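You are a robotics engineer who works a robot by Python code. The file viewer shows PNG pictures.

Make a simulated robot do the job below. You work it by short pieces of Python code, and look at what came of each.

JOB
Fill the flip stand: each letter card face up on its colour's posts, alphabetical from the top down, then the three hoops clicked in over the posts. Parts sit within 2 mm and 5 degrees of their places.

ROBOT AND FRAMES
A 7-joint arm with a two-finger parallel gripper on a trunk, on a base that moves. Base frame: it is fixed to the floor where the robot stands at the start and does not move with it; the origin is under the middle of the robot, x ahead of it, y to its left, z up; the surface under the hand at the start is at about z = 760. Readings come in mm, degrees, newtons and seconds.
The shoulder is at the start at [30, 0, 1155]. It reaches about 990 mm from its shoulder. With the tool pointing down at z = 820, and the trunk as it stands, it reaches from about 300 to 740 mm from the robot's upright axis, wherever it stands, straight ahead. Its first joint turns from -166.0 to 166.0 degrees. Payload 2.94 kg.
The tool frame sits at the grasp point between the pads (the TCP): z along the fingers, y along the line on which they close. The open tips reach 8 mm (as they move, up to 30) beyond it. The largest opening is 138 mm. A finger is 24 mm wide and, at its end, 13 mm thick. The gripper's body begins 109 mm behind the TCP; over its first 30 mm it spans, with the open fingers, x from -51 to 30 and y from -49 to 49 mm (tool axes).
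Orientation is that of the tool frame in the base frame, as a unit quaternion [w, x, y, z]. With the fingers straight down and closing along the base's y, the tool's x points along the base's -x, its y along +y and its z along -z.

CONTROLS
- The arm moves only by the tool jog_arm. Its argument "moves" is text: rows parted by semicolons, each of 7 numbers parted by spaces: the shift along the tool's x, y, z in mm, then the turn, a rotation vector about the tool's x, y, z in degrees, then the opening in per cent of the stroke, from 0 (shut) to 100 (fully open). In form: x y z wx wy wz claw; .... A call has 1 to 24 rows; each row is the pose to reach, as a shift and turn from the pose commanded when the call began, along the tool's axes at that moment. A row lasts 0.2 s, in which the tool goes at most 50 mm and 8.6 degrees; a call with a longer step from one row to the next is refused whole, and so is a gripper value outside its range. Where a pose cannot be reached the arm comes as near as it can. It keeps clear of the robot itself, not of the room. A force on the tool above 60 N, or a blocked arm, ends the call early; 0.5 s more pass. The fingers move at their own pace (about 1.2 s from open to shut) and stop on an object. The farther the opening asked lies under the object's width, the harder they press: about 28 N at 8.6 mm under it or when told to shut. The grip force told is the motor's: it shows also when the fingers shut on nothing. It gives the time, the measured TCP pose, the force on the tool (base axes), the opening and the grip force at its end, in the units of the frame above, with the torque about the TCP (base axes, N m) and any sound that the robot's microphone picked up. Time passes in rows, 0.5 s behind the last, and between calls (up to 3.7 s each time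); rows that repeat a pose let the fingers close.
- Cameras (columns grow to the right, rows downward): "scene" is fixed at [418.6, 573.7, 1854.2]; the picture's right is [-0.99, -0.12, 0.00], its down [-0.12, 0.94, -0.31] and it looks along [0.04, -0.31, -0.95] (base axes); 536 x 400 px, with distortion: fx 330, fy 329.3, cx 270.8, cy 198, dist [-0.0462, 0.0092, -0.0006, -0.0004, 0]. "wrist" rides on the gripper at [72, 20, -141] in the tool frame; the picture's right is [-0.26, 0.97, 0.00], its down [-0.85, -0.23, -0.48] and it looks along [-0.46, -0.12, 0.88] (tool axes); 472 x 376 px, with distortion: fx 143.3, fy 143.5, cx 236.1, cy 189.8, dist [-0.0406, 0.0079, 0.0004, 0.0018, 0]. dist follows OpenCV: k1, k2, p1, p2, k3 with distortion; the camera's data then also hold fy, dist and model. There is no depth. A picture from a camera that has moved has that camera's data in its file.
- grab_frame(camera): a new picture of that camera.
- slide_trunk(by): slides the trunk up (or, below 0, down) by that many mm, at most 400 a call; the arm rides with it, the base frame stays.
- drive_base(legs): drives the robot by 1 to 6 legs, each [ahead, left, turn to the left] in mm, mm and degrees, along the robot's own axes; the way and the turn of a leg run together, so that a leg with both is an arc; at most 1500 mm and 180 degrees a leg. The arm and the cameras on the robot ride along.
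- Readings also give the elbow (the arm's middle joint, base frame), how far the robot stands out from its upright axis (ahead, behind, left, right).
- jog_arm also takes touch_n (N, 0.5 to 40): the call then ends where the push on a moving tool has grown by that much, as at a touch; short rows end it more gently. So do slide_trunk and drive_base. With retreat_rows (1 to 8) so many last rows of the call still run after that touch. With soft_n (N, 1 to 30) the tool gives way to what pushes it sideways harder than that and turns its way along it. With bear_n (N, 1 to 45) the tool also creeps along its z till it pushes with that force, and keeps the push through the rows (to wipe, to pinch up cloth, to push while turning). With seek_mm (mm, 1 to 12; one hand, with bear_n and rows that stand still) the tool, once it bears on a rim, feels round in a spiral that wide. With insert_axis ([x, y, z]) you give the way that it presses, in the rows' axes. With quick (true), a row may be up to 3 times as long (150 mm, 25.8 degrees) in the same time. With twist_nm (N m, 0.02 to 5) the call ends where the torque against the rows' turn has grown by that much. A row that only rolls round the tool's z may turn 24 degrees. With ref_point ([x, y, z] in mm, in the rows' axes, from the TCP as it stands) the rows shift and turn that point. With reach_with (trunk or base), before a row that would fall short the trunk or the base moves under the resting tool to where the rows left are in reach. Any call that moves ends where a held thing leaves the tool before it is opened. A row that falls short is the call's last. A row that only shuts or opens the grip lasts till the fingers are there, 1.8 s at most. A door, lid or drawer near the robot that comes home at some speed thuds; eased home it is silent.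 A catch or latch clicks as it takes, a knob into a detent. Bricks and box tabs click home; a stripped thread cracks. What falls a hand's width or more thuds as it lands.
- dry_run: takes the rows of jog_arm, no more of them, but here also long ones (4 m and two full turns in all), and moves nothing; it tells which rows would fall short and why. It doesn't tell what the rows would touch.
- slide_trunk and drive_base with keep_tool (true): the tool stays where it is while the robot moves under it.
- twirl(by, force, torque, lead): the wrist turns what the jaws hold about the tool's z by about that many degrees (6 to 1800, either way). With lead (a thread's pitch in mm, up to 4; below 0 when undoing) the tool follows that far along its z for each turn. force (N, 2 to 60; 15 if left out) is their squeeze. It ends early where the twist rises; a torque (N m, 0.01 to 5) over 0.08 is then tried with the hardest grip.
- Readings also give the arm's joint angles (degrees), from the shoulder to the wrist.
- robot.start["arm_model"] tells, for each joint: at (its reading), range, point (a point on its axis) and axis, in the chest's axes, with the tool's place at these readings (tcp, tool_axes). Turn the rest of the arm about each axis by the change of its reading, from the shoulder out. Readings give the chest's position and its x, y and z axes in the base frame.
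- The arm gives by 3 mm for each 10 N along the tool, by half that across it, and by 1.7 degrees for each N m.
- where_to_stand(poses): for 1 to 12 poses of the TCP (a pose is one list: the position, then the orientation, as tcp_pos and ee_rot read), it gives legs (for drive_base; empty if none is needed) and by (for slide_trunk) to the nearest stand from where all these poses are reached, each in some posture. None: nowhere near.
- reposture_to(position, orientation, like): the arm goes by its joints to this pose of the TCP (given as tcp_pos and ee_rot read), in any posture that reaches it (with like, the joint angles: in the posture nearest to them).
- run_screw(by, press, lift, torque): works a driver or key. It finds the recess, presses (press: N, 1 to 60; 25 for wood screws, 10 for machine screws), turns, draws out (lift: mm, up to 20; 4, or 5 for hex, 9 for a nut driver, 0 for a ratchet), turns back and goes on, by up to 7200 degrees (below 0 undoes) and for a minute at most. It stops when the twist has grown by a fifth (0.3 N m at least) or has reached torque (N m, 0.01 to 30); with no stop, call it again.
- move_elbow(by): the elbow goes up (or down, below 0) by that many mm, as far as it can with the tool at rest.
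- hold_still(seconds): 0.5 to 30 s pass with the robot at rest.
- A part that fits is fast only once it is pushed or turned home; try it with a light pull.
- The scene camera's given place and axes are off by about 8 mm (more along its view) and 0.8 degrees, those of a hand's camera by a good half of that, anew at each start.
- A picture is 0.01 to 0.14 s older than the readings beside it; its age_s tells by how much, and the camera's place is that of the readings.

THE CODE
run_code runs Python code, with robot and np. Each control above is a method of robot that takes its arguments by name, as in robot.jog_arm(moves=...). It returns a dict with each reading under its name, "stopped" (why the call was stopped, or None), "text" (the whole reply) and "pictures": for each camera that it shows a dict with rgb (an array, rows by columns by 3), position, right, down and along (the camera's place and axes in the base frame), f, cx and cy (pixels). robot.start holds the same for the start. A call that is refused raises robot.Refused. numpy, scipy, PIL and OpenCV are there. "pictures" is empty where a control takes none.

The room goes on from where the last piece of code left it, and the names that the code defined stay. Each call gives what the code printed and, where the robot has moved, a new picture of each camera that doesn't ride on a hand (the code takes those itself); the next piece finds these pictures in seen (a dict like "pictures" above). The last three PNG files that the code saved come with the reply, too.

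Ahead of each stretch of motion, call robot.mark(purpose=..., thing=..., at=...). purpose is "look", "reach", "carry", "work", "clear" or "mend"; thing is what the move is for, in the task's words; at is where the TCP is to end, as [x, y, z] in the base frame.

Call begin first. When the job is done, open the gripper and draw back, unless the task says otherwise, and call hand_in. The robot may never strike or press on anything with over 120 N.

Request:
begin()

```text
The code runs in /workdir/runs/start0.
time: 0.0
tcp_pos: [379.3, 196.2, 1108.5]
ee_rot: [0.0, 0.0, 1.0, 0.0]
wrist_force: [-0.1, 0.9, 0.0]
wrist_torque: [0.01, 0.02, -0.01]
width: 138.1
finger_force: 0.1
joint angles: [-25.1, 6.3, 4.5, 110.8, -0.5, 62.9, 29.8]
elbow: [95.5, 34.4, 1508.8]
trunk travel left (down, up): [-375.0, 79.0]
robot x, y, heading: [-3.6, 1.3, -0.1]
stands out: [430.0, 283.0, 289.0, 283.0]
chest position: [-1.4, -0.1, 1155.8]
chest axes: [[1.0, 0.0, 0.0], [0.0, 1.0, 0.0], [0.0, 0.0, 1.0]]
at 0 s; pictures: scene
```

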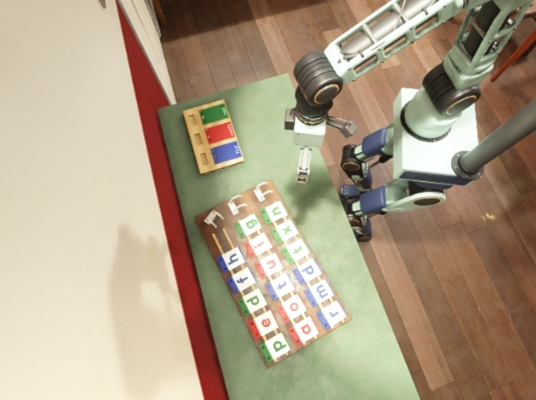

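```python
from PIL import Image
import cv2, json
print({k:v for k,v in robot.start.items() if k not in('pictures',)})
s=robot.grab_frame(camera='scene'); w=robot.grab_frame(camera='wrist')
print(s['text']); print(w['text'])
S=s['pictures']['scene']; W=w['pictures']['wrist']
print({k:v for k,v in S.items() if k!='rgb'}); print({k:v for k,v in W.items() if k!='rgb'})
def up(rgb,box,k,name):
    im=Image.fromarray(rgb).crop(box); im=im.resize((int(im.width*k),int(im.height*k)),Image.BICUBIC); im.save(name)
up(S['rgb'],(160,80,380,380),4,'a.png')
up(W['rgb'],(0,0,472,376),2.5,'b.png')
```

```text
{'stopped': None, 'text': 'time: 0.0\ntcp_pos: [379.3, 196.2, 1108.5]\nee_rot: [0.0, 0.0, 1.0, 0.0]\nwrist_force: [-0.1, 0.9, 0.0]\nwrist_torque: [0.01, 0.02, -0.01]\nwidth: 138.1\nfinger_force: 0.1\njoint angles: [-25.1, 6.3, 4.5, 110.8, -0.5, 62.9, 29.8]\nelbow: [95.5, 34.4, 1508.8]\ntrunk travel left (down, up): [-375.0, 79.0]\nrobot x, y, heading: [-3.6, 1.3, -0.1]\nstands out: [430.0, 283.0, 289.0, 283.0]\nchest position: [-1.4, -0.1, 1155.8]\nchest axes: [[1.0, 0.0, 0.0], [0.0, 1.0, 0.0], [0.0, 0.0, 1.0]]', 'time': 0.0, 'tcp_pos': [379.3, 196.2, 1108.5], 'ee_rot': [0.0, 0.0, 1.0, 0.0], 'wrist_force': [-0.1, 0.9, 0.0], 'wrist_torque': [0.01, 0.02, -0.01], 'width': 138.1, 'finger_force': 0.1, 'joint angles': [-25.1, 6.3, 4.5, 110.8, -0.5, 62.9, 29.8], 'elbow': [95.5, 34.4, 1508.8], 'trunk travel left (down, up)': [-375.0, 79.0], 'robot x, y, heading': [-3.6, 1.3, -0.1], 'stands out': [430.0, 283.0, 289.0, 283.0], 'chest position': [-1.4, -0.1, 1155.8], 'chest axes': [[1.0, 0.0, 0.0], [0.0, 1.0, 0.0], [0.0, 0.0, 1.0]], 'arm_model': {'at': [-25.07, 6.28, 4.51, 110.81, -0.55, 62.9, 29.78], 'range': [[-164.0, 164.0], [-84.0, 118.0], [-147.0, 147.0], [2.0, 147.0], [-164.0, 164.0], [-115.0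, 115.0], [-172.0, 172.0]], 'point': [[30.0, 0.0, -140.0], [30.0, 0.0, 0.0], [40.7, 5.0, 107.4], [95.3, 33.5, 354.1], [195.5, 90.5, 333.6], [379.3, 195.9, 225.3], [379.4, 195.9, 155.3]], 'axis': [[0.0, 0.0, -1.0], [-0.4237, 0.9058, 0.0], [0.0991, 0.0464, 0.994], [-0.4933, 0.8698, 0.0086], [0.7726, 0.4426, -0.4551], [-0.4971, 0.8677, 0.0001], [0.0004, 0.0003, -1.0]], 'slides': [False, False, False, False, False, False, False], 'tcp': [379.5, 196.0, -46.7], 'tool_axes': [[-1.0, -0.0004, -0.0004], [-0.0004, 1.0, 0.0003], [0.0004, 0.0003, -1.0]]}}
taken
taken
{'position': array([ 418.6,  573.7, 1854.2]), 'right': array([-0.9923, -0.1238,  0.    ]), 'down': array([-0.1176,  0.9425, -0.313 ]), 'along': array([ 0.0388, -0.3106, -0.9498]), 'f': 330.0, 'cx': 270.8, 'cy': 198.0, 'fy': 329.3, 'dist': array([-0.0462,  0.0092, -0.0006, -0.0004,  0.    ]), 'model': 'radial', 'age_s': 0.072}
{'position': array([ 306.2,  215.2, 1248.3]), 'right': array([0.2615, 0.9652, 0.0011]), 'down': array([ 0.8487, -0.2306,  0.4759]), 'along': array([ 0.4595, -0.1236, -0.8795]), 'f': 143.3, 'cx': 236.1, 'cy': 189.8, 'fy': 143.5, 'dist': array([-0.0406,  0.0079,  0.0004,  0.0018,  0.    ]), 'model': 'radial', 'age_s': 0.049}
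at 0 s; pictures: a.png, b.png
```

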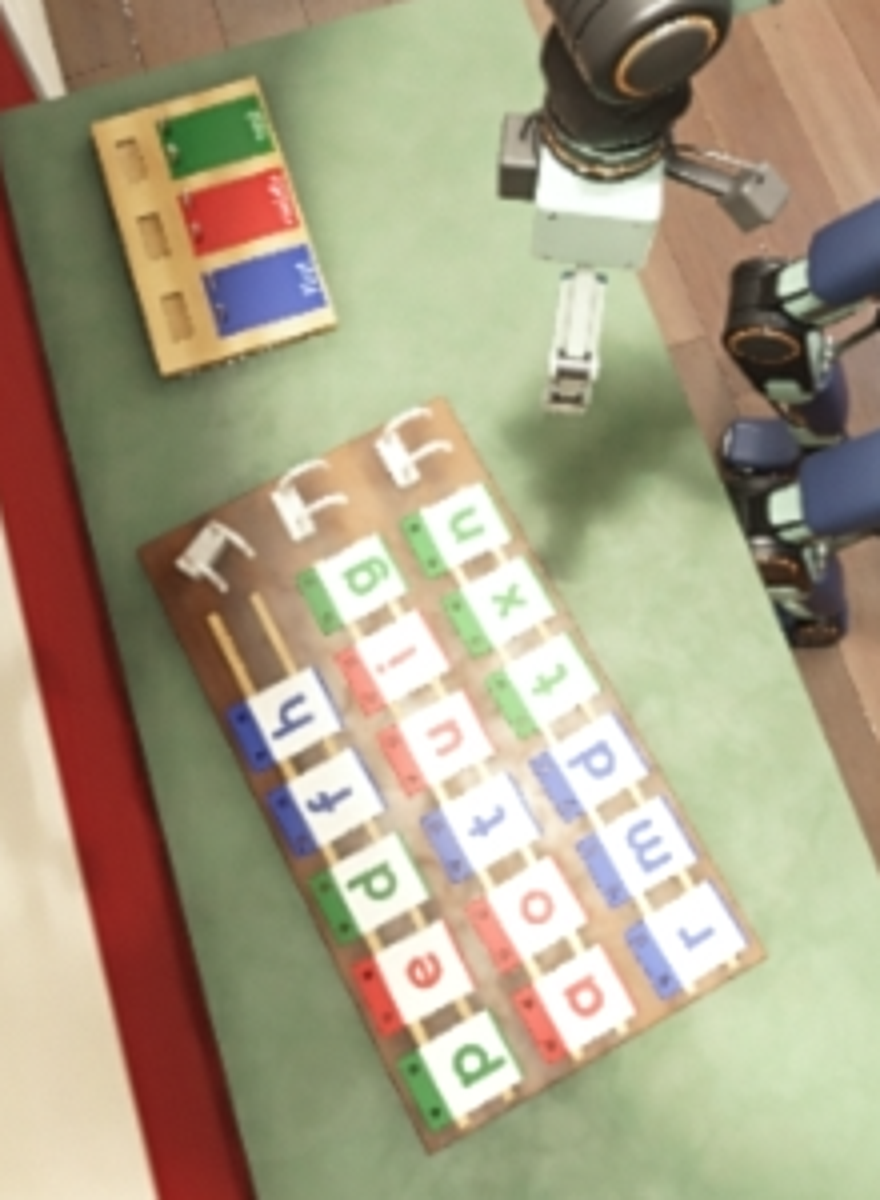

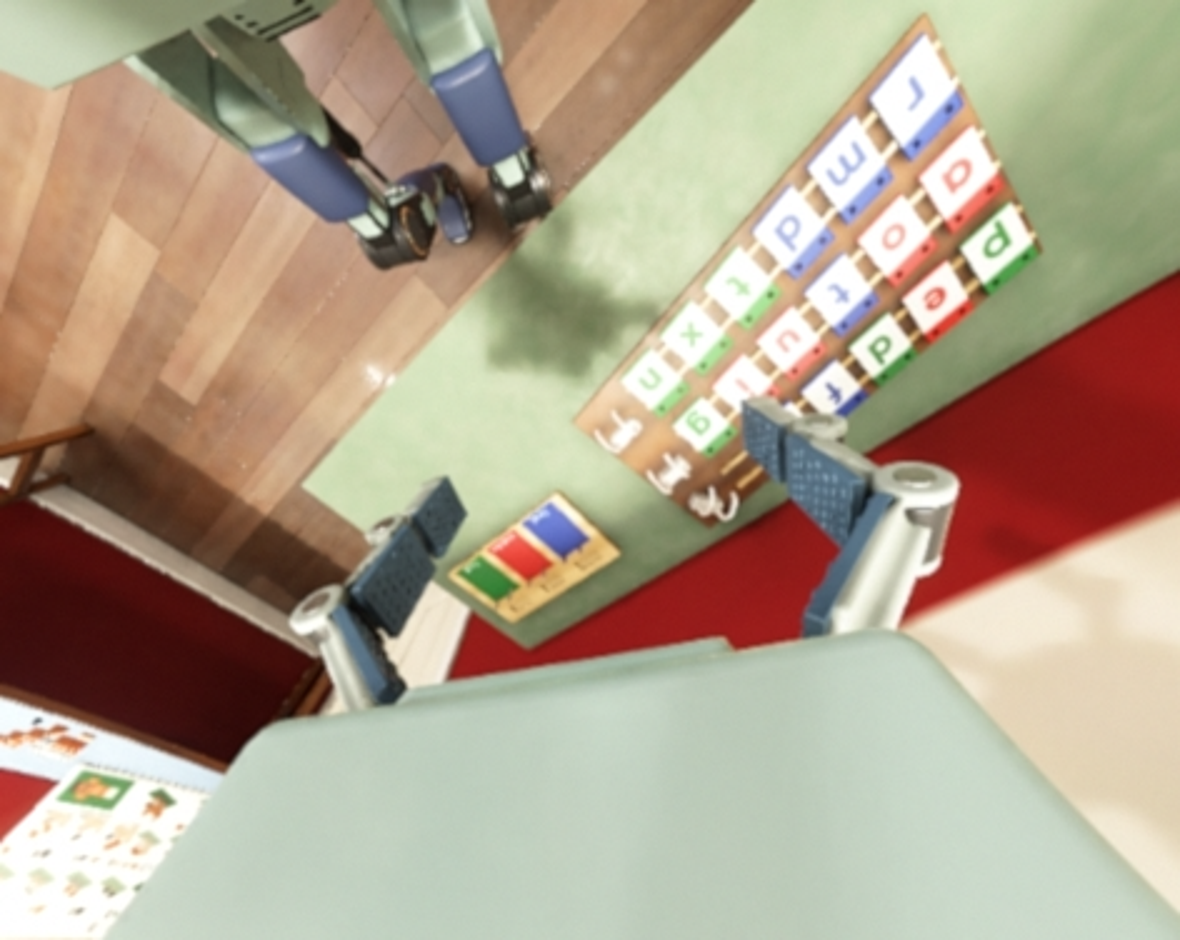

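```python
from scipy.spatial.transform import Rotation as Rot
def camR(P): return np.array([P['right'],P['down'],P['along']],float)
def Kof(P): return np.array([[P['f'],0,P['cx']],[0,P.get('fy',P['f']),P['cy']],[0,0,1.]])
def proj(P,X):
    X=np.asarray(X,float); sh=X.shape[:-1]
    c=(X.reshape(-1,3)-P['position'])@camR(P).T
    x=c[:,0]/c[:,2]; y=c[:,1]/c[:,2]; k1,k2,p1,p2,k3=P['dist']; r2=x*x+y*y
    g=1+k1*r2+k2*r2**2+k3*r2**3
    xd=x*g+2*p1*x*y+p2*(r2+2*x*x); yd=y*g+p1*(r2+2*y*y)+2*p2*x*y
    return np.stack([P['f']*xd+P['cx'],P['fy']*yd+P['cy']],-1).reshape(sh+(2,))
def ray(P,uv):
    uv=np.asarray(uv,float).reshape(-1,1,2)
    n=cv2.undistortPointsIter(uv,Kof(P),np.array(P['dist'],float),None,None,(3,50,1e-9)).reshape(-1,2)
    d=np.c_[n,np.ones(len(n))]@camR(P)
    return d/np.linalg.norm(d,axis=1,keepdims=True)
def hit(P,uv,z):
    d=ray(P,uv); t=(z-P['position'][2])/d[:,2]
    return P['position']+d*t[:,None]
def ortho(P,c,ang,w,h,z,s,name=None,grid=0):
    # picture: up = direction ang (deg) in base; right = ang-90
    a=np.radians(ang); u=np.array([np.cos(a),np.sin(a),0]); r=np.array([np.sin(a),-np.cos(a),0])
    xs=(np.arange(int(w*s))+.5)/s-w/2; ys=h/2-(np.arange(int(h*s))+.5)/s
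    X=np.array([c[0],c[1],z])+xs[None,:,None]*r+ys[:,None,None]*u
    m=proj(P,X).astype(np.float32)
    im=cv2.remap(P['rgb'],m[...,0],m[...,1],cv2.INTER_CUBIC)
    if grid:
        for g in np.arange(-(w//2//grid)*grid,w/2,grid):
            x=int((g+w/2)*s); cv2.line(im,(x,0),(x,10),(0,0,0),1); cv2.putText(im,str(int(g)),(x+2,22),0,.4,(0,0,0),1)
        for g in np.arange(-(h//2//grid)*grid,h/2,grid):
            y=int((h/2-g)*s); cv2.line(im,(0,y),(10,y),(0,0,0),1); cv2.putText(im,str(int(g)),(12,y+4),0,.4,(0,0,0),1)
    if name: Image.fromarray(im).save(name)
    return im
ortho(S,(550,250),0,1100,600,770,1.3,'a.png',50)
ortho(W,(550,250),0,1100,600,770,1.3,'b.png',50)
S0=S;W0=W
```

```text
at 0 s; pictures: a.png, b.png
```

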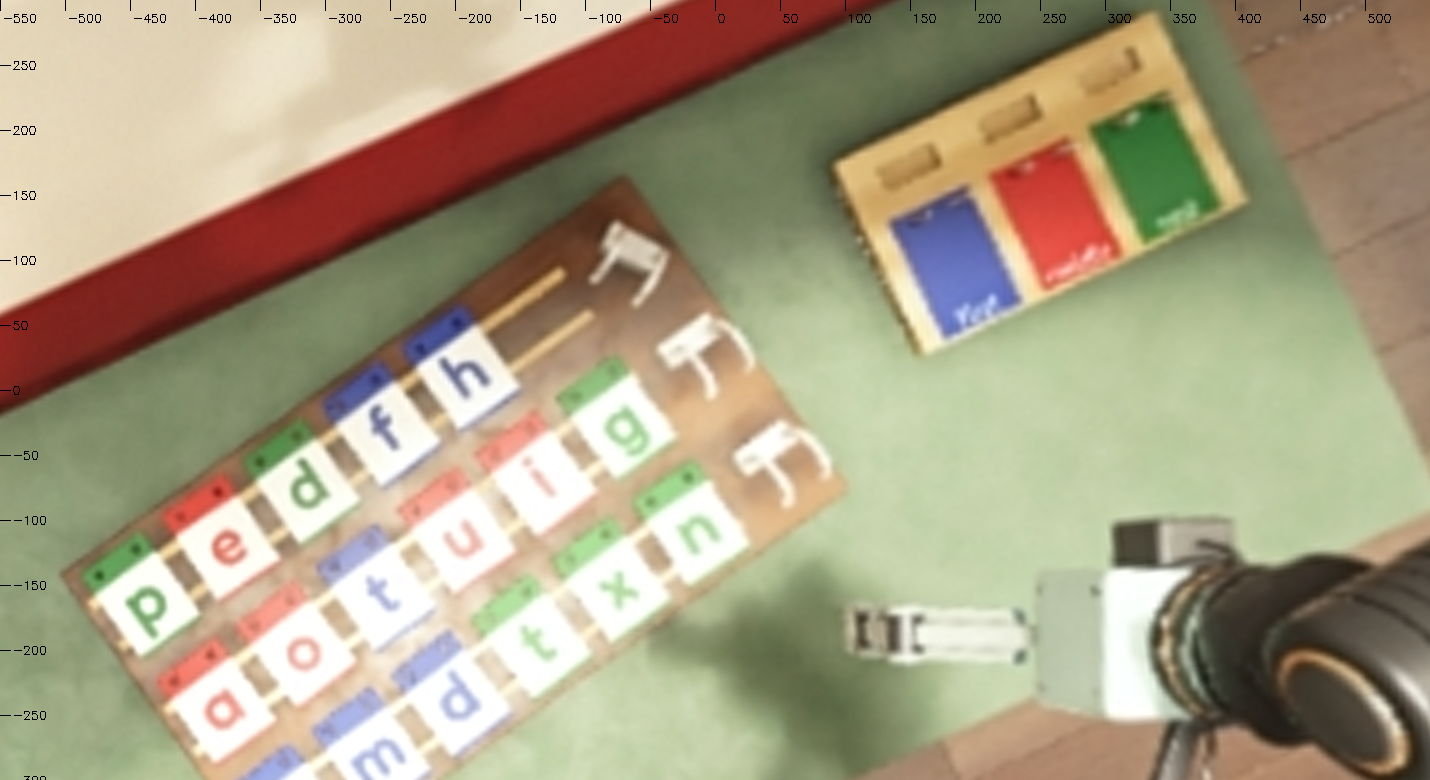

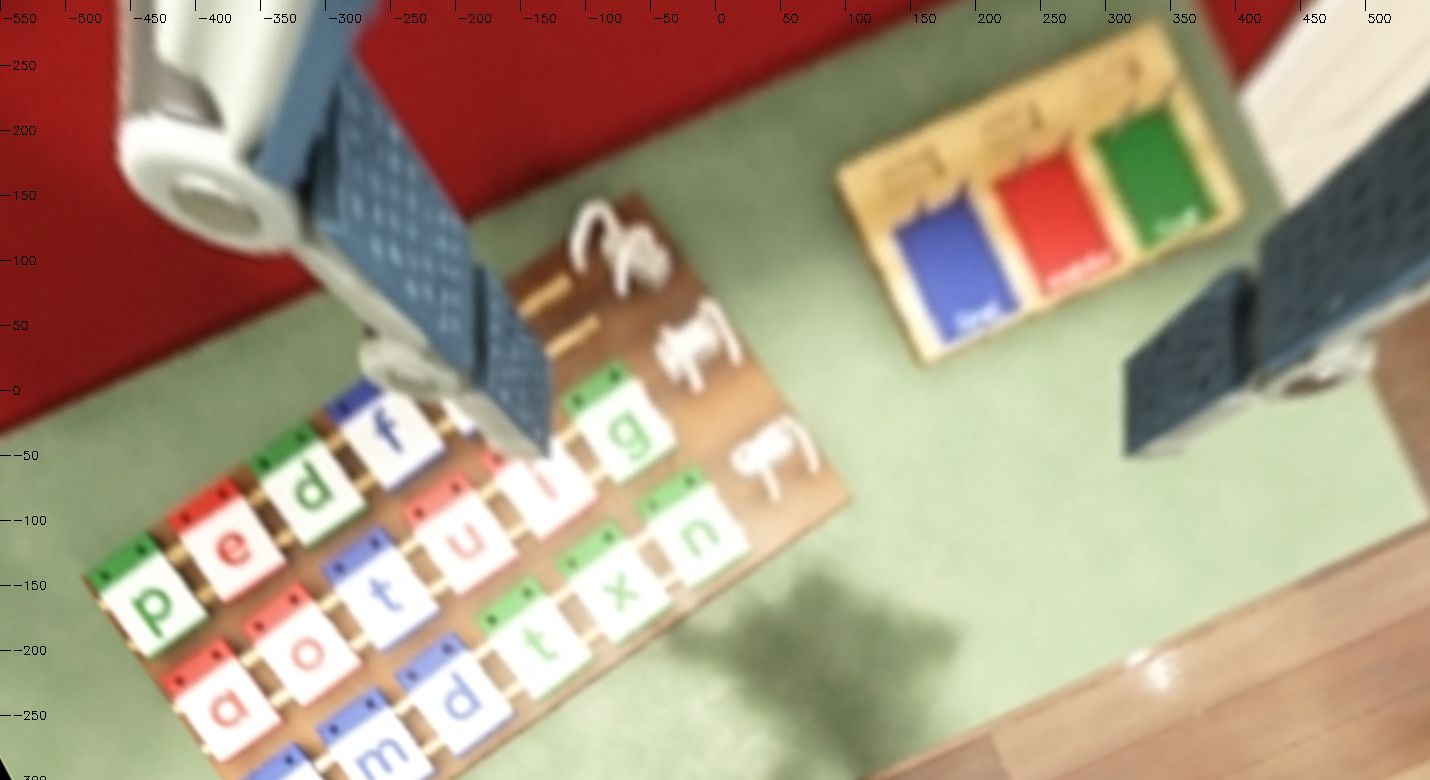

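```python
up(S['rgb'],(280,0,536,300),4,'a.png')
up(W['rgb'],(0,0,260,290),4,'b.png')
ortho(S,(400,250),25,1300,1000,760,1.0,'c.png',50)
def qdown(yaw):
    # tool down, tool -x along direction yaw (deg)
    R=Rot.from_euler('z',yaw,degrees=True)*Rot.from_quat([0,1,0,0]); q=R.as_quat(); return [q[3],q[0],q[1],q[2]]
poses=[[400,690,800]+qdown(33),[200,560,800]+qdown(33),[720,-95,800]+qdown(25),[795,-55,830]+qdown(25),[720,-95,880]+qdown(25),[400,690,860]+qdown(33)]
print(robot.where_to_stand(poses=poses))
```

```text
{'stopped': None, 'text': 'legs: None\nby: None', 'legs': None, 'by': None, 'pictures': {}}
at 0 s; pictures: scene, a.png, b.png, c.png
```

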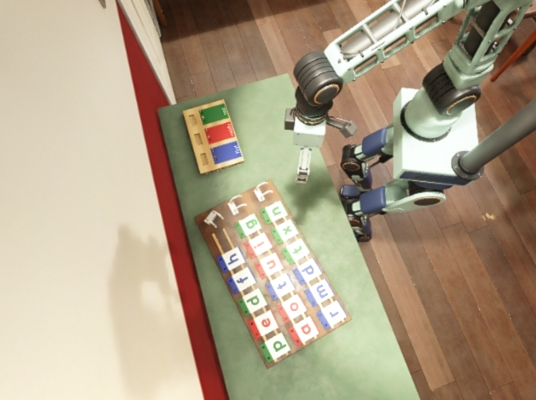

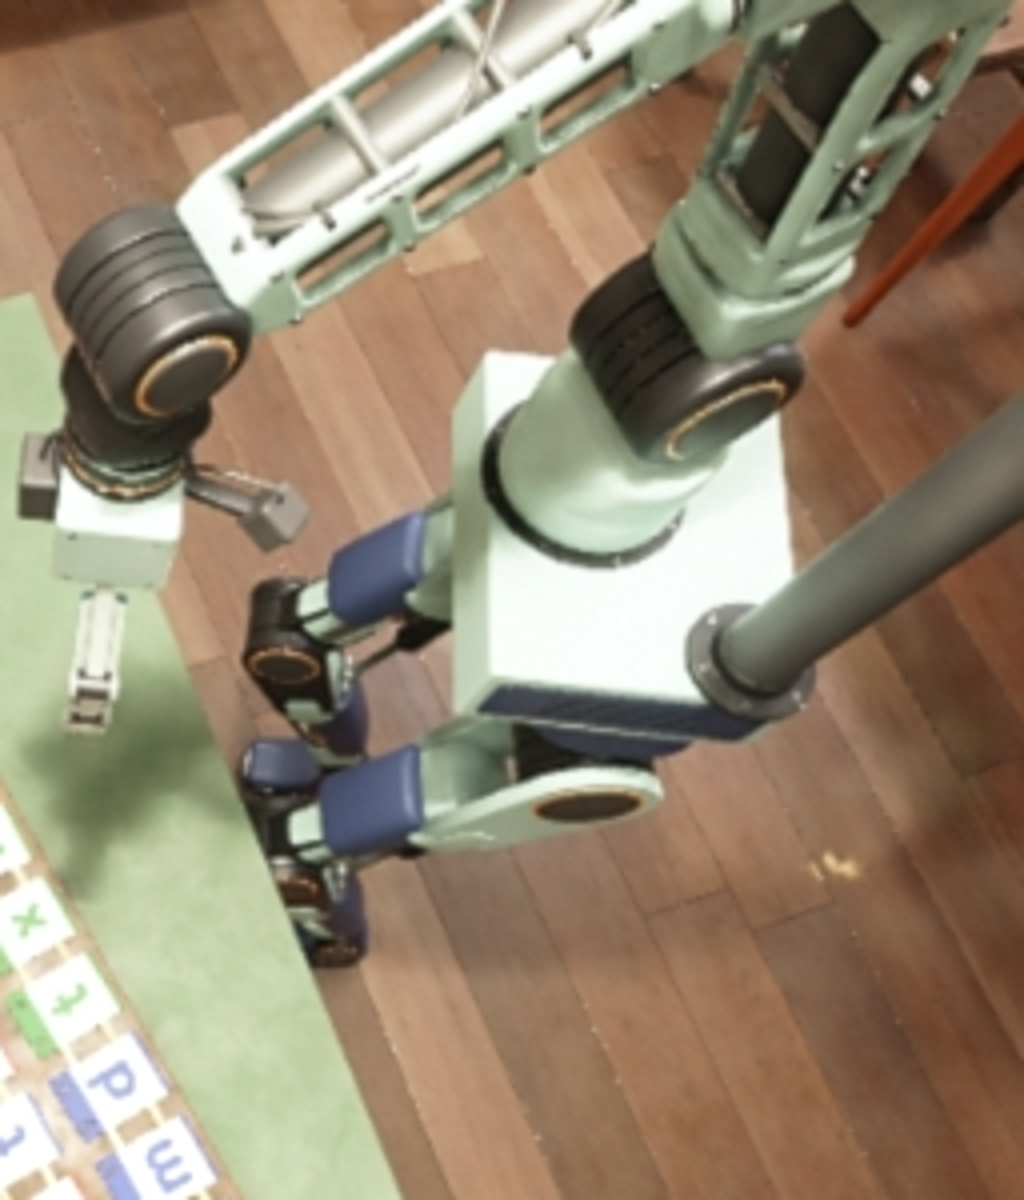

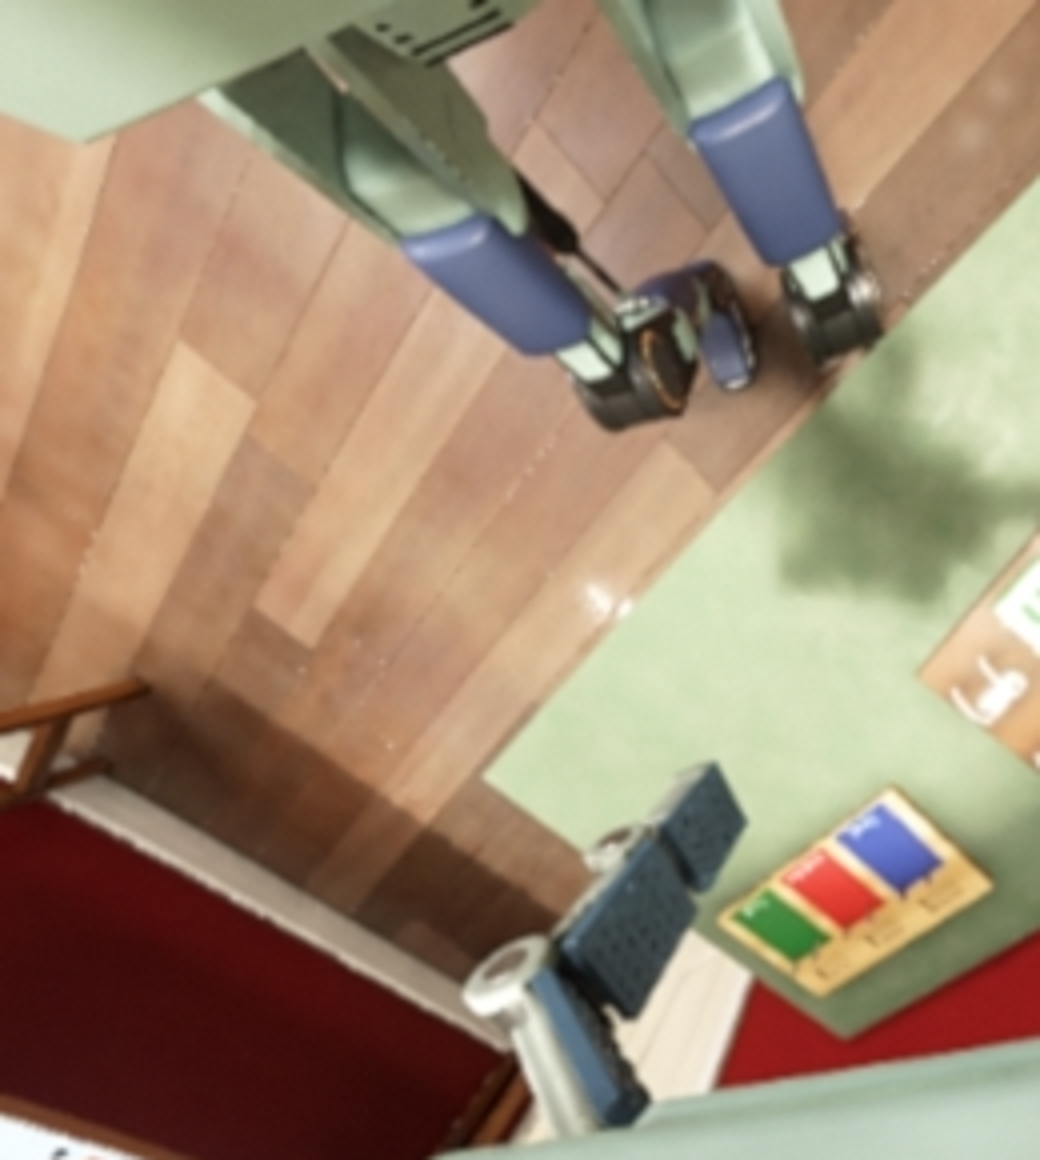

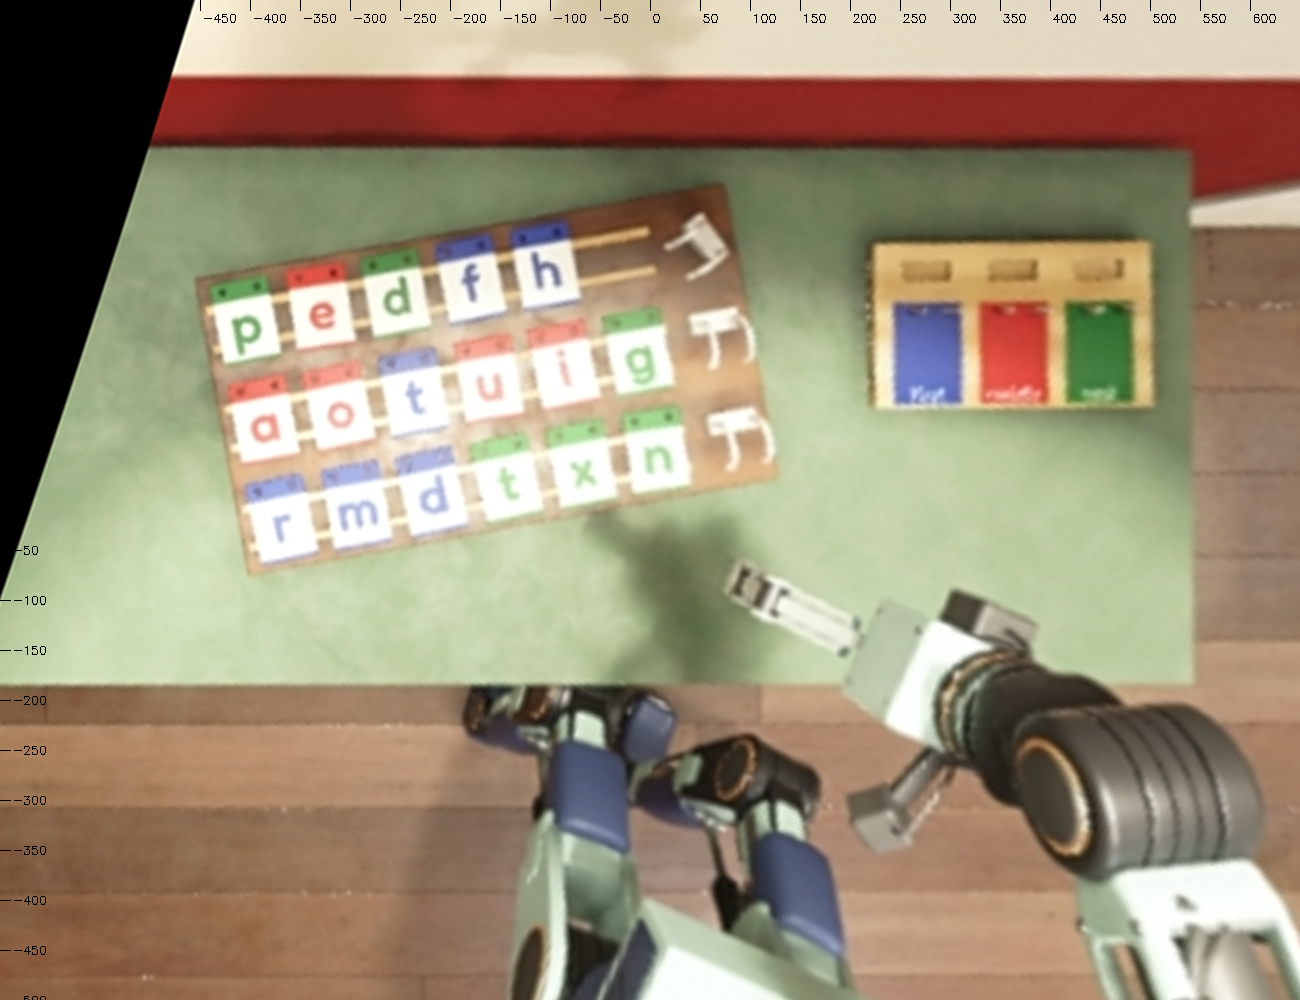

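```python
A25=np.radians(25); N=np.array([np.cos(A25),np.sin(A25)]); L=np.array([-np.sin(A25),np.cos(A25)])
def nl(n,l): return list(n*N+l*L)
def wts(ps):
    r=robot.where_to_stand(poses=ps); 
    if r['legs']:
        x=np.array([-3.6,1.3]); h=np.radians(-0.1)
        print(r['text'].replace('\n',' '), ' n,l~',[ (round(np.dot(g[:2],N)),round(np.dot(g[:2],L))) for g in r['legs']])
    else: print(r['text'].replace('\n',' '))
for n in (700,740,780,820,900,1000):
    print(n,end=' '); wts([nl(n,0)+[800]+qdown(25)])
for l in (-200,-300,-400,300,460):
    print(l,end=' '); wts([nl(630,l)+[800]+qdown(25)])
for l in (0,100,200,300,400,460):
    print(l,end=' '); wts([nl(630,-390)+[800]+qdown(25),nl(650,l)+[800]+qdown(33)])
```

```text
700 legs: [[75.0, 75.0, 0.0]] by: 0.0  n,l~ [(100, 36)]
740 legs: [[75.0, 75.0, 0.0]] by: 0.0  n,l~ [(100, 36)]
780 legs: [[75.0, 75.0, 0.0]] by: 0.0  n,l~ [(100, 36)]
820 legs: None by: None
900 legs: None by: None
1000 legs: None by: None
-200 legs: [[75.0, 0.0, 0.0]] by: 0.0  n,l~ [(68, -32)]
-300 legs: [[150.0, -75.0, 0.0]] by: 0.0  n,l~ [(104, -131)]
-400 legs: [[150.0, -75.0, 0.0]] by: 0.0  n,l~ [(104, -131)]
300 legs: [[0.0, 150.0, 0.0]] by: 0.0  n,l~ [(63, 136)]
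460 legs: [[0.0, 225.0, 0.0]] by: 0.0  n,l~ [(95, 204)]
0 legs: [[150.0, -75.0, 0.0]] by: 0.0  n,l~ [(104, -131)]
100 legs: [[150.0, -75.0, 0.0]] by: 0.0  n,l~ [(104, -131)]
200 legs: [[150.0, -75.0, 0.0]] by: 0.0  n,l~ [(104, -131)]
300 legs: [[75.0, 75.0, 0.0]] by: -100.0  n,l~ [(100, 36)]
400 legs: [[75.0, 75.0, 0.0]] by: -100.0  n,l~ [(100, 36)]
460 legs: [[75.0, 75.0, 0.0], [0.0, 0.0, 15.0]] by: -100.0  n,l~ [(100, 36), (0, 0)]
at 0 s; pictures: scene
```

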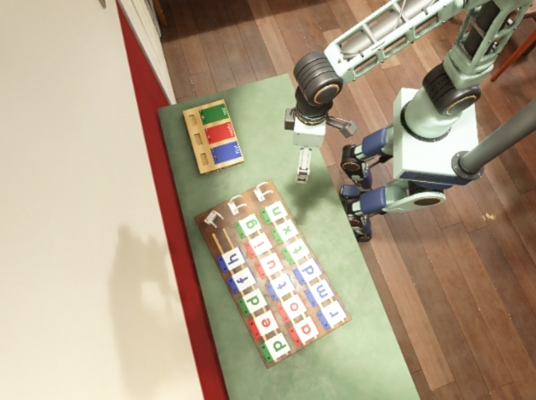

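```python
def tri(obs):
    A=np.zeros((3,3));b=np.zeros(3);ds=[]
    for P,uv in obs:
        d=ray(P,uv)[0]; M=np.eye(3)-np.outer(d,d); A+=M; b+=M@P['position']; ds.append((M,P['position']))
    X=np.linalg.solve(A,b); return X,[round(float(np.linalg.norm(M@(X-p))),1) for M,p in ds]
for nm,a,b in [('knee',(285,662),(655,365)),('padUo',(422,512),(400,240)),('padUi',(420,580),(485,218)),('padLo',(330,560),(525,352)),('LpadUi',(415,750),(692,122)),('LpadUo',(422,825),(785,80)),('LpadLo',(325,850),(845,235)),('chestFR',(455,410),(85,140)),('tablecorner',(30,296),(483,775))]:
    print(nm,*tri([(S0,(280+a[0]/4-.5,a[1]/4-.5)),(W0,(b[0]/4-.5,b[1]/4-.5))]))
np.set_printoptions(precision=2,suppress=True,linewidth=160)
ortho(S0,nl(650,-360),25,330,220,780,4,'a.png',20)
ortho(S0,nl(600,-20),33,200,340,770,3.5,'b.png',20)
ortho(W0,nl(600,-20),33,200,340,770,3.5,'c.png',20)
```

```text
knee [132.62763314 -75.25929602 487.32245253] [2.3, 2.3]
padUo [  45.4529314  -158.67795773  686.22814497] [4.2, 4.2]
padUi [  36.75599944 -102.40240795  651.94465022] [2.7, 2.7]
padLo [ 130.58355678 -111.71876217  663.28824795] [1.5, 1.5]
LpadUi [ 48.31971125  94.61093765 683.73136385] [0.3, 0.3]
LpadUo [ 38.11988565 165.21396917 669.9979379 ] [2.5, 2.5]
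LpadLo [107.52196137 173.21593684 584.15630955] [2.4, 2.4]
chestFR [  86.76995549 -123.17560915  906.57518724] [4.1, 4.1]
tablecorner [ 464.73007454 -344.78469186  725.49996215] [1.1, 1.1]
at 0 s; pictures: a.png, b.png, c.png
```

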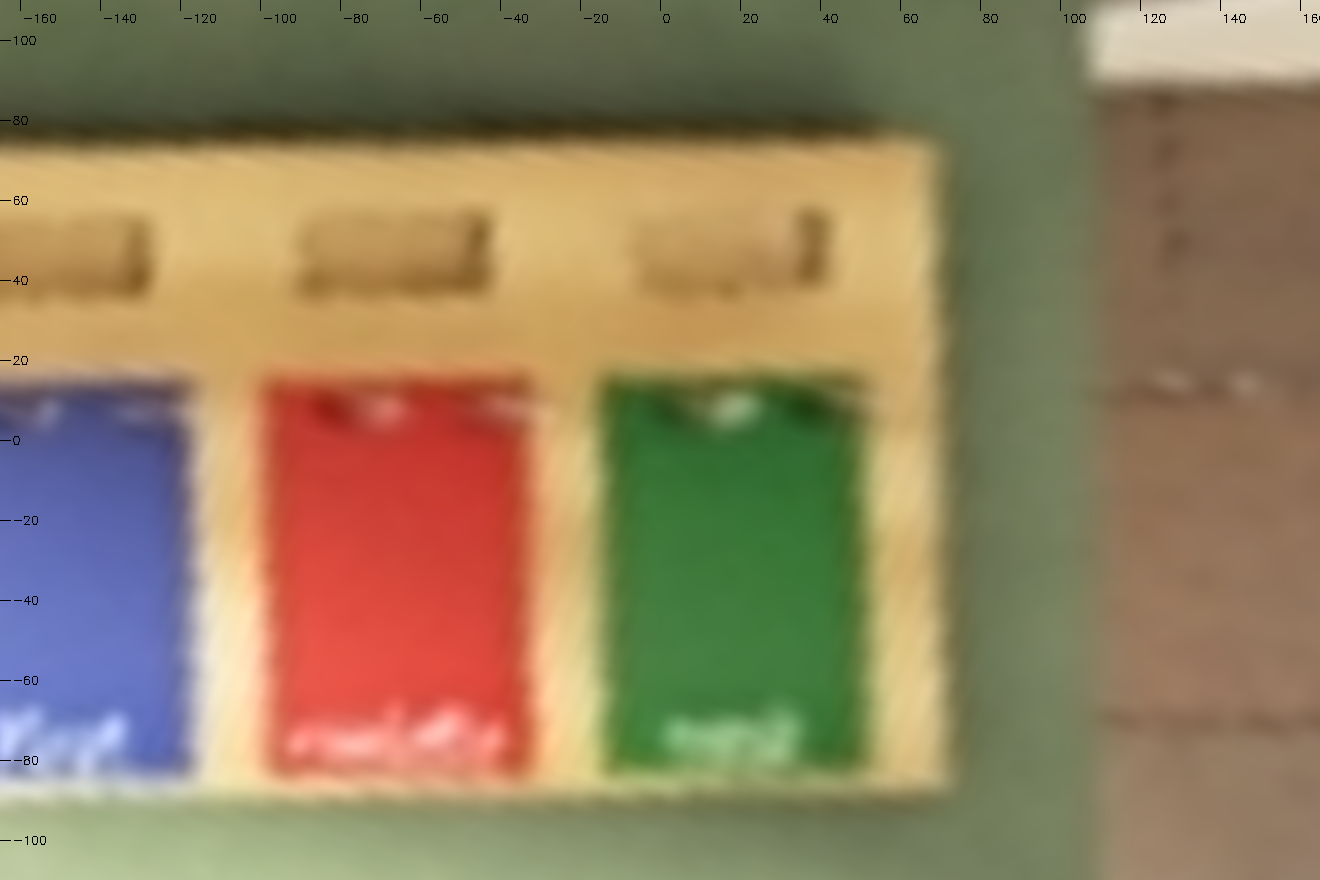

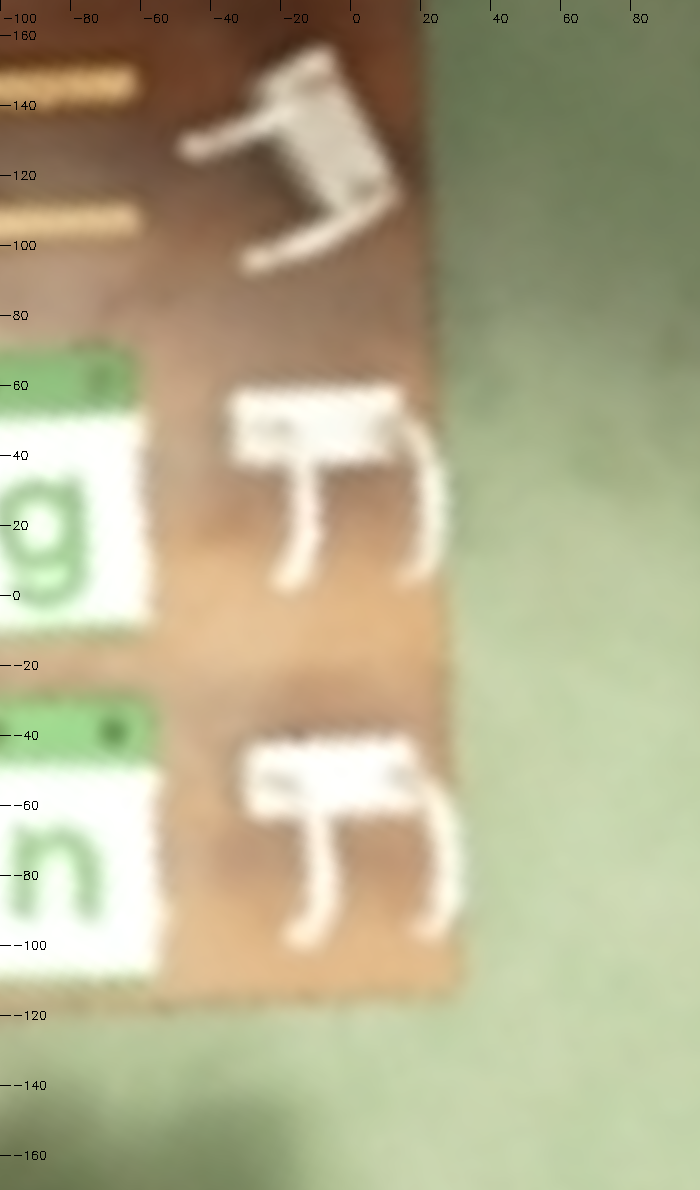

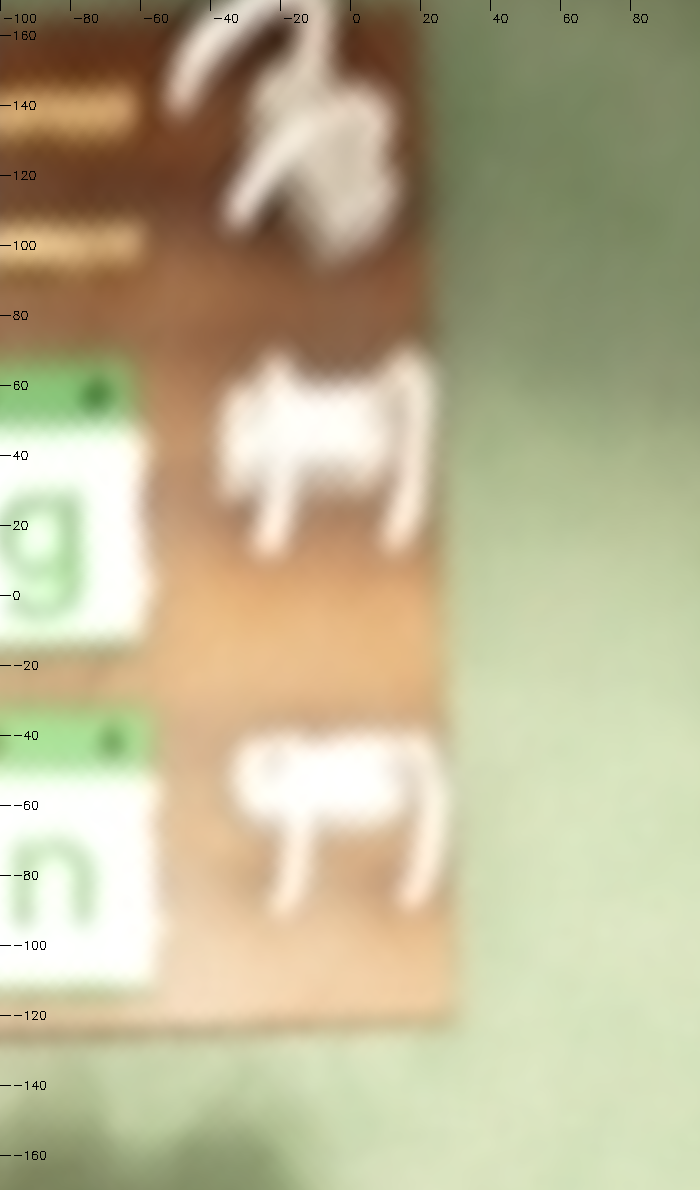

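```python
import pickle,time
LOG=[]
def Rq(q): return Rot.from_quat([q[1],q[2],q[3],q[0]])
last=robot.start
def snap(tag):
    P=robot.grab_frame(camera='wrist')['pictures']['wrist']
    P=dict(P); P['tag']=tag; P['tcp']=np.array(last['tcp_pos'],float); P['q']=np.array(last['ee_rot'],float); P['width']=last['width']
    try: P['cmd']=(cmd_p.copy(),cmd_R)
    except NameError: pass
    LOG.append(P); return P
def snapN(tag,n=4):
    P=snap(tag); acc=P['rgb'].astype(np.float32)
    for i in range(n-1): acc+=robot.grab_frame(camera='wrist')['pictures']['wrist']['rgb']
    P['rgb']=np.clip(acc/n+.5,0,255).astype(np.uint8); return P
Wa=snapN('start')
print(np.std(Wa['rgb'].astype(float)-W0['rgb']))
robot.mark(purpose='reach',thing='letter cards on the tray',at=nl(488,220)+[1108])
last=robot.drive_base(legs=[[101,45,25]])
print(last['text'])
Wb=snapN('afterdrive')
print({k:v for k,v in Wb.items() if k!='rgb'})
up(Wb['rgb'],(0,0,472,376),2.5,'b.png')
```

```text
1.9884937770894857
time: 1.7
tcp_pos: [352.2, 396.4, 1108.2]
ee_rot: [0.0, -0.206, 0.978, -0.001]
wrist_force: [0.9, 0.2, -0.4]
wrist_torque: [0.01, 0.04, 0.02]
width: 138.1
finger_force: 0.0
joint angles: [-25.1, 6.3, 4.5, 110.8, -0.6, 62.9, 29.8]
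elbow: [158.1, 132.3, 1513.4]
trunk travel left (down, up): [-375.0, 79.0]
robot x, y, heading: [87.0, 63.7, 24.0]
stands out: [430.0, 283.0, 289.0, 283.0]
chest position: [84.9, 63.8, 1155.8]
chest axes: [[0.9148, 0.4039, 0.0001], [-0.4039, 0.9148, 0.0001], [-0.0001, -0.0002, 1.0]]
{'position': array([ 276.7,  385.3, 1247.2]), 'right': array([-0.15,  0.99, -0.  ]), 'down': array([0.87, 0.13, 0.48]), 'along': array([ 0.47,  0.07, -0.88]), 'f': 143.3, 'cx': 236.1, 'cy': 189.8, 'fy': 143.5, 'dist': array([-0.04,  0.01,  0.  ,  0.  ,  0.  ]), 'model': 'radial', 'age_s': 0.049, 'tag': 'afterdrive', 'tcp': array([ 352.2,  396.4, 1108.2]), 'q': array([ 0.  , -0.21,  0.98, -0.  ]), 'width': 138.1}
at 2 s; pictures: scene, b.png
```

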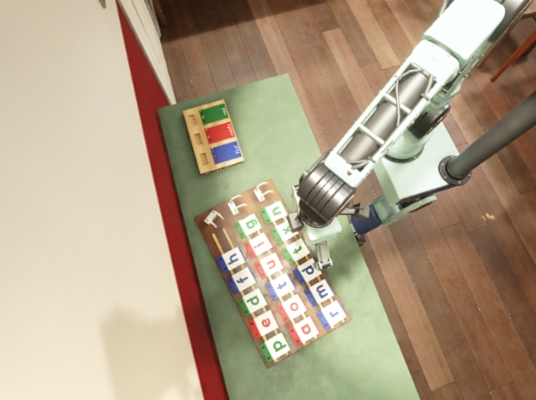

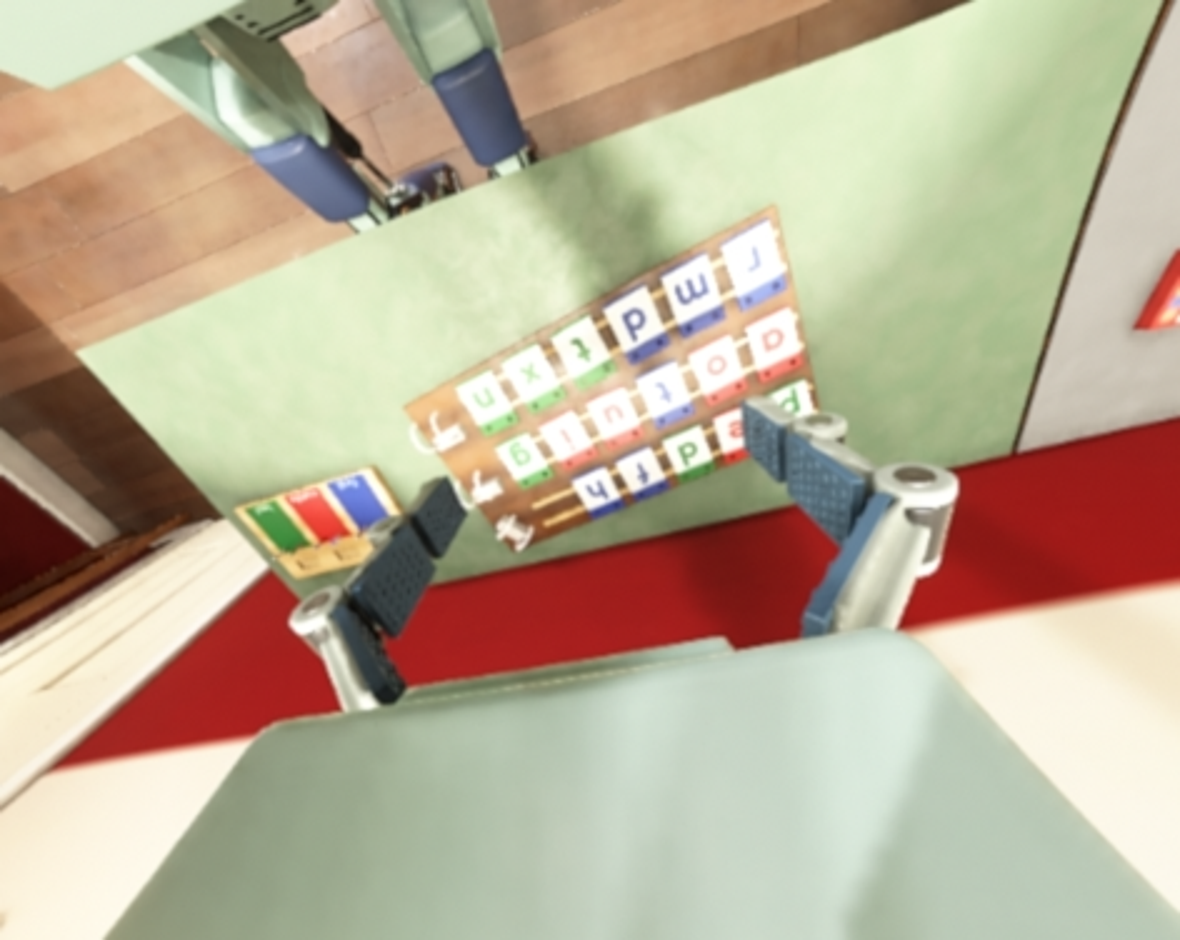

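```python
cmd_p=np.array(last['tcp_pos'],float); cmd_R=Rq(last['ee_rot']); cmd_w=100.
def Rdown(yaw): return Rot.from_euler('z',yaw,degrees=True)*Rot.from_quat([0,1,0,0])
def yaw_of(R):
    x=R.apply([-1,0,0]); return np.degrees(np.arctan2(x[1],x[0]))
def rows_txt(poses):
    out=[]
    for p,R,w in poses:
        d=cmd_R.inv().apply(np.asarray(p)-cmd_p); r=(cmd_R.inv()*R).as_rotvec(degrees=True)
        out.append(' '.join('%.3f'%v for v in list(d)+list(r))+' %.2f'%w)
    return '; '.join(out)
def run(poses,show=False,**kw):
    global last,cmd_p,cmd_R,cmd_w
    last=robot.jog_arm(moves=rows_txt(poses),**kw)
    if last['stopped'] or 'bear_n' in kw or 'soft_n' in kw:
        cmd_p=np.array(last['tcp_pos'],float); cmd_R=Rq(last['ee_rot'])
    else:
        cmd_p=np.array(poses[-1][0],float); cmd_R=poses[-1][1]
    cmd_w=poses[-1][2]
    base={'time','tcp_pos','ee_rot','wrist_force','wrist_torque','width','finger_force','joint angles','elbow','trunk travel left (down, up)','robot x, y, heading','stands out','chest position','chest axes'}
    extra=[l for l in last['text'].split('\n') if l.split(':')[0] not in base]
    e=(Rq(last['ee_rot'])*cmd_R.inv()).as_rotvec(degrees=True)
    print('t%.1f'%last['time'],'tcp',last['tcp_pos'],'err',np.round(np.array(last['tcp_pos'])-poses[-1][0],1),np.round(e,1),'F',last['wrist_force'],'T',last['wrist_torque'],'w',last['width'],'ff',last['finger_force'],'STOP:'+str(last['stopped']) if last['stopped'] else '',extra if extra else '')
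    if show: print(last['text'])
    return last
def path(pts,R1,w1,vmax=42,r=35,wspan=(0,1),rspan=(0,1),nmin=2,p0=None,R0=None,w0=None,ramp=2.0):
    """polyline with rounded corners, eased ends"""
    p0=cmd_p if p0 is None else p0; R0=cmd_R if R0 is None else R0; w0=cmd_w if w0 is None else w0
    pts=[np.array(p0,float)]+[np.array(p,float) for p in pts]
    dense=[pts[0]]
    for i in range(1,len(pts)-1):
        a,b,c=pts[i-1],pts[i],pts[i+1]
        la=np.linalg.norm(a-b); lc=np.linalg.norm(c-b)
        ra=min(r,la*(.7 if i==1 else .5)); rc=min(r*1.5,lc*(.7 if i==len(pts)-2 else .5))
        if i==len(pts)-2 and i>1: ra=min(r*1.5,la*.5); rc=min(r,lc*.7)
        s=b+(a-b)/max(la,1e-9)*ra; e=b+(c-b)/max(lc,1e-9)*rc
        for t in np.linspace(0,1,15): dense.append((1-t)**2*s+2*t*(1-t)*b+t*t*e)
    dense.append(pts[-1]); dense=np.array(dense)
    sl=np.r_[0,np.cumsum(np.linalg.norm(np.diff(dense,axis=0),axis=1)+1e-9)]; Ltot=sl[-1]
    rv=(R0.inv()*R1).as_rotvec(); ang=np.degrees(np.linalg.norm(rv))
    for n in range(nmin,25):
        k=np.arange(n)+.5; v=np.minimum(1,np.minimum(k,n-k)/ramp); u=np.cumsum(v)/v.sum()
        ur=np.clip((u-rspan[0])/(rspan[1]-rspan[0]),0,1)
        if Ltot*v.max()/v.sum()<=vmax*v.max()+1e-6 and ang*np.diff(np.r_[0,ur]).max()<=7.5: break
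    out=[]
    for ui,uri in zip(u,ur):
        p=np.array([np.interp(ui*Ltot,sl,dense[:,j]) for j in range(3)])
        uw=np.clip((ui-wspan[0])/(wspan[1]-wspan[0]),0,1)
        out.append((p,R0*Rot.from_rotvec(rv*uri),w0+(w1-w0)*uw))
    return out
pct=lambda mm: mm/1.381
tgt=nl(574,293)+[880]
robot.mark(purpose='reach',thing='blue card t',at=nl(576,293)+[800])
ps=path([tgt],Rdown(34),pct(63),wspan=(0,.7)); print(len(ps))
run(ps,show=True)
Wc=snapN('hover t')
up(Wc['rgb'],(0,0,472,376),2.5,'b.png')
ortho(Wc,nl(576,250),34,600,400,772,2.2,'a.png',20);
```

```text
9
t4.0 tcp [395.3, 507.8, 880.3] err [-1.1 -0.3  0.3] [ 0.1 -0.1 -0.2] F [-1.1, -0.8, 0.3] T [0.03, -0.01, 0.0] w 62.2 ff 0.0  ["joints allow a turn about the tool's z of: [190.0, -240.0]"]
time: 4.0
tcp_pos: [395.3, 507.8, 880.3]
ee_rot: [0.001, -0.291, 0.957, 0.001]
wrist_force: [-1.1, -0.8, 0.3]
wrist_torque: [0.03, -0.01, 0.0]
width: 62.2
finger_force: 0.0
joint angles: [-28.7, 42.2, 5.5, 98.2, -5.7, 39.7, 27.1]
elbow: [273.4, 292.1, 1398.4]
joints allow a turn about the tool's z of: [190.0, -240.0]
trunk travel left (down, up): [-375.0, 79.0]
robot x, y, heading: [87.2, 63.9, 24.0]
stands out: [518.0, 283.0, 334.0, 283.0]
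chest position: [85.3, 64.2, 1155.8]
chest axes: [[0.9146, 0.4043, -0.0001], [-0.4043, 0.9146, 0.0], [0.0001, 0.0, 1.0]]
at 4 s; pictures: scene, b.png, a.png
```

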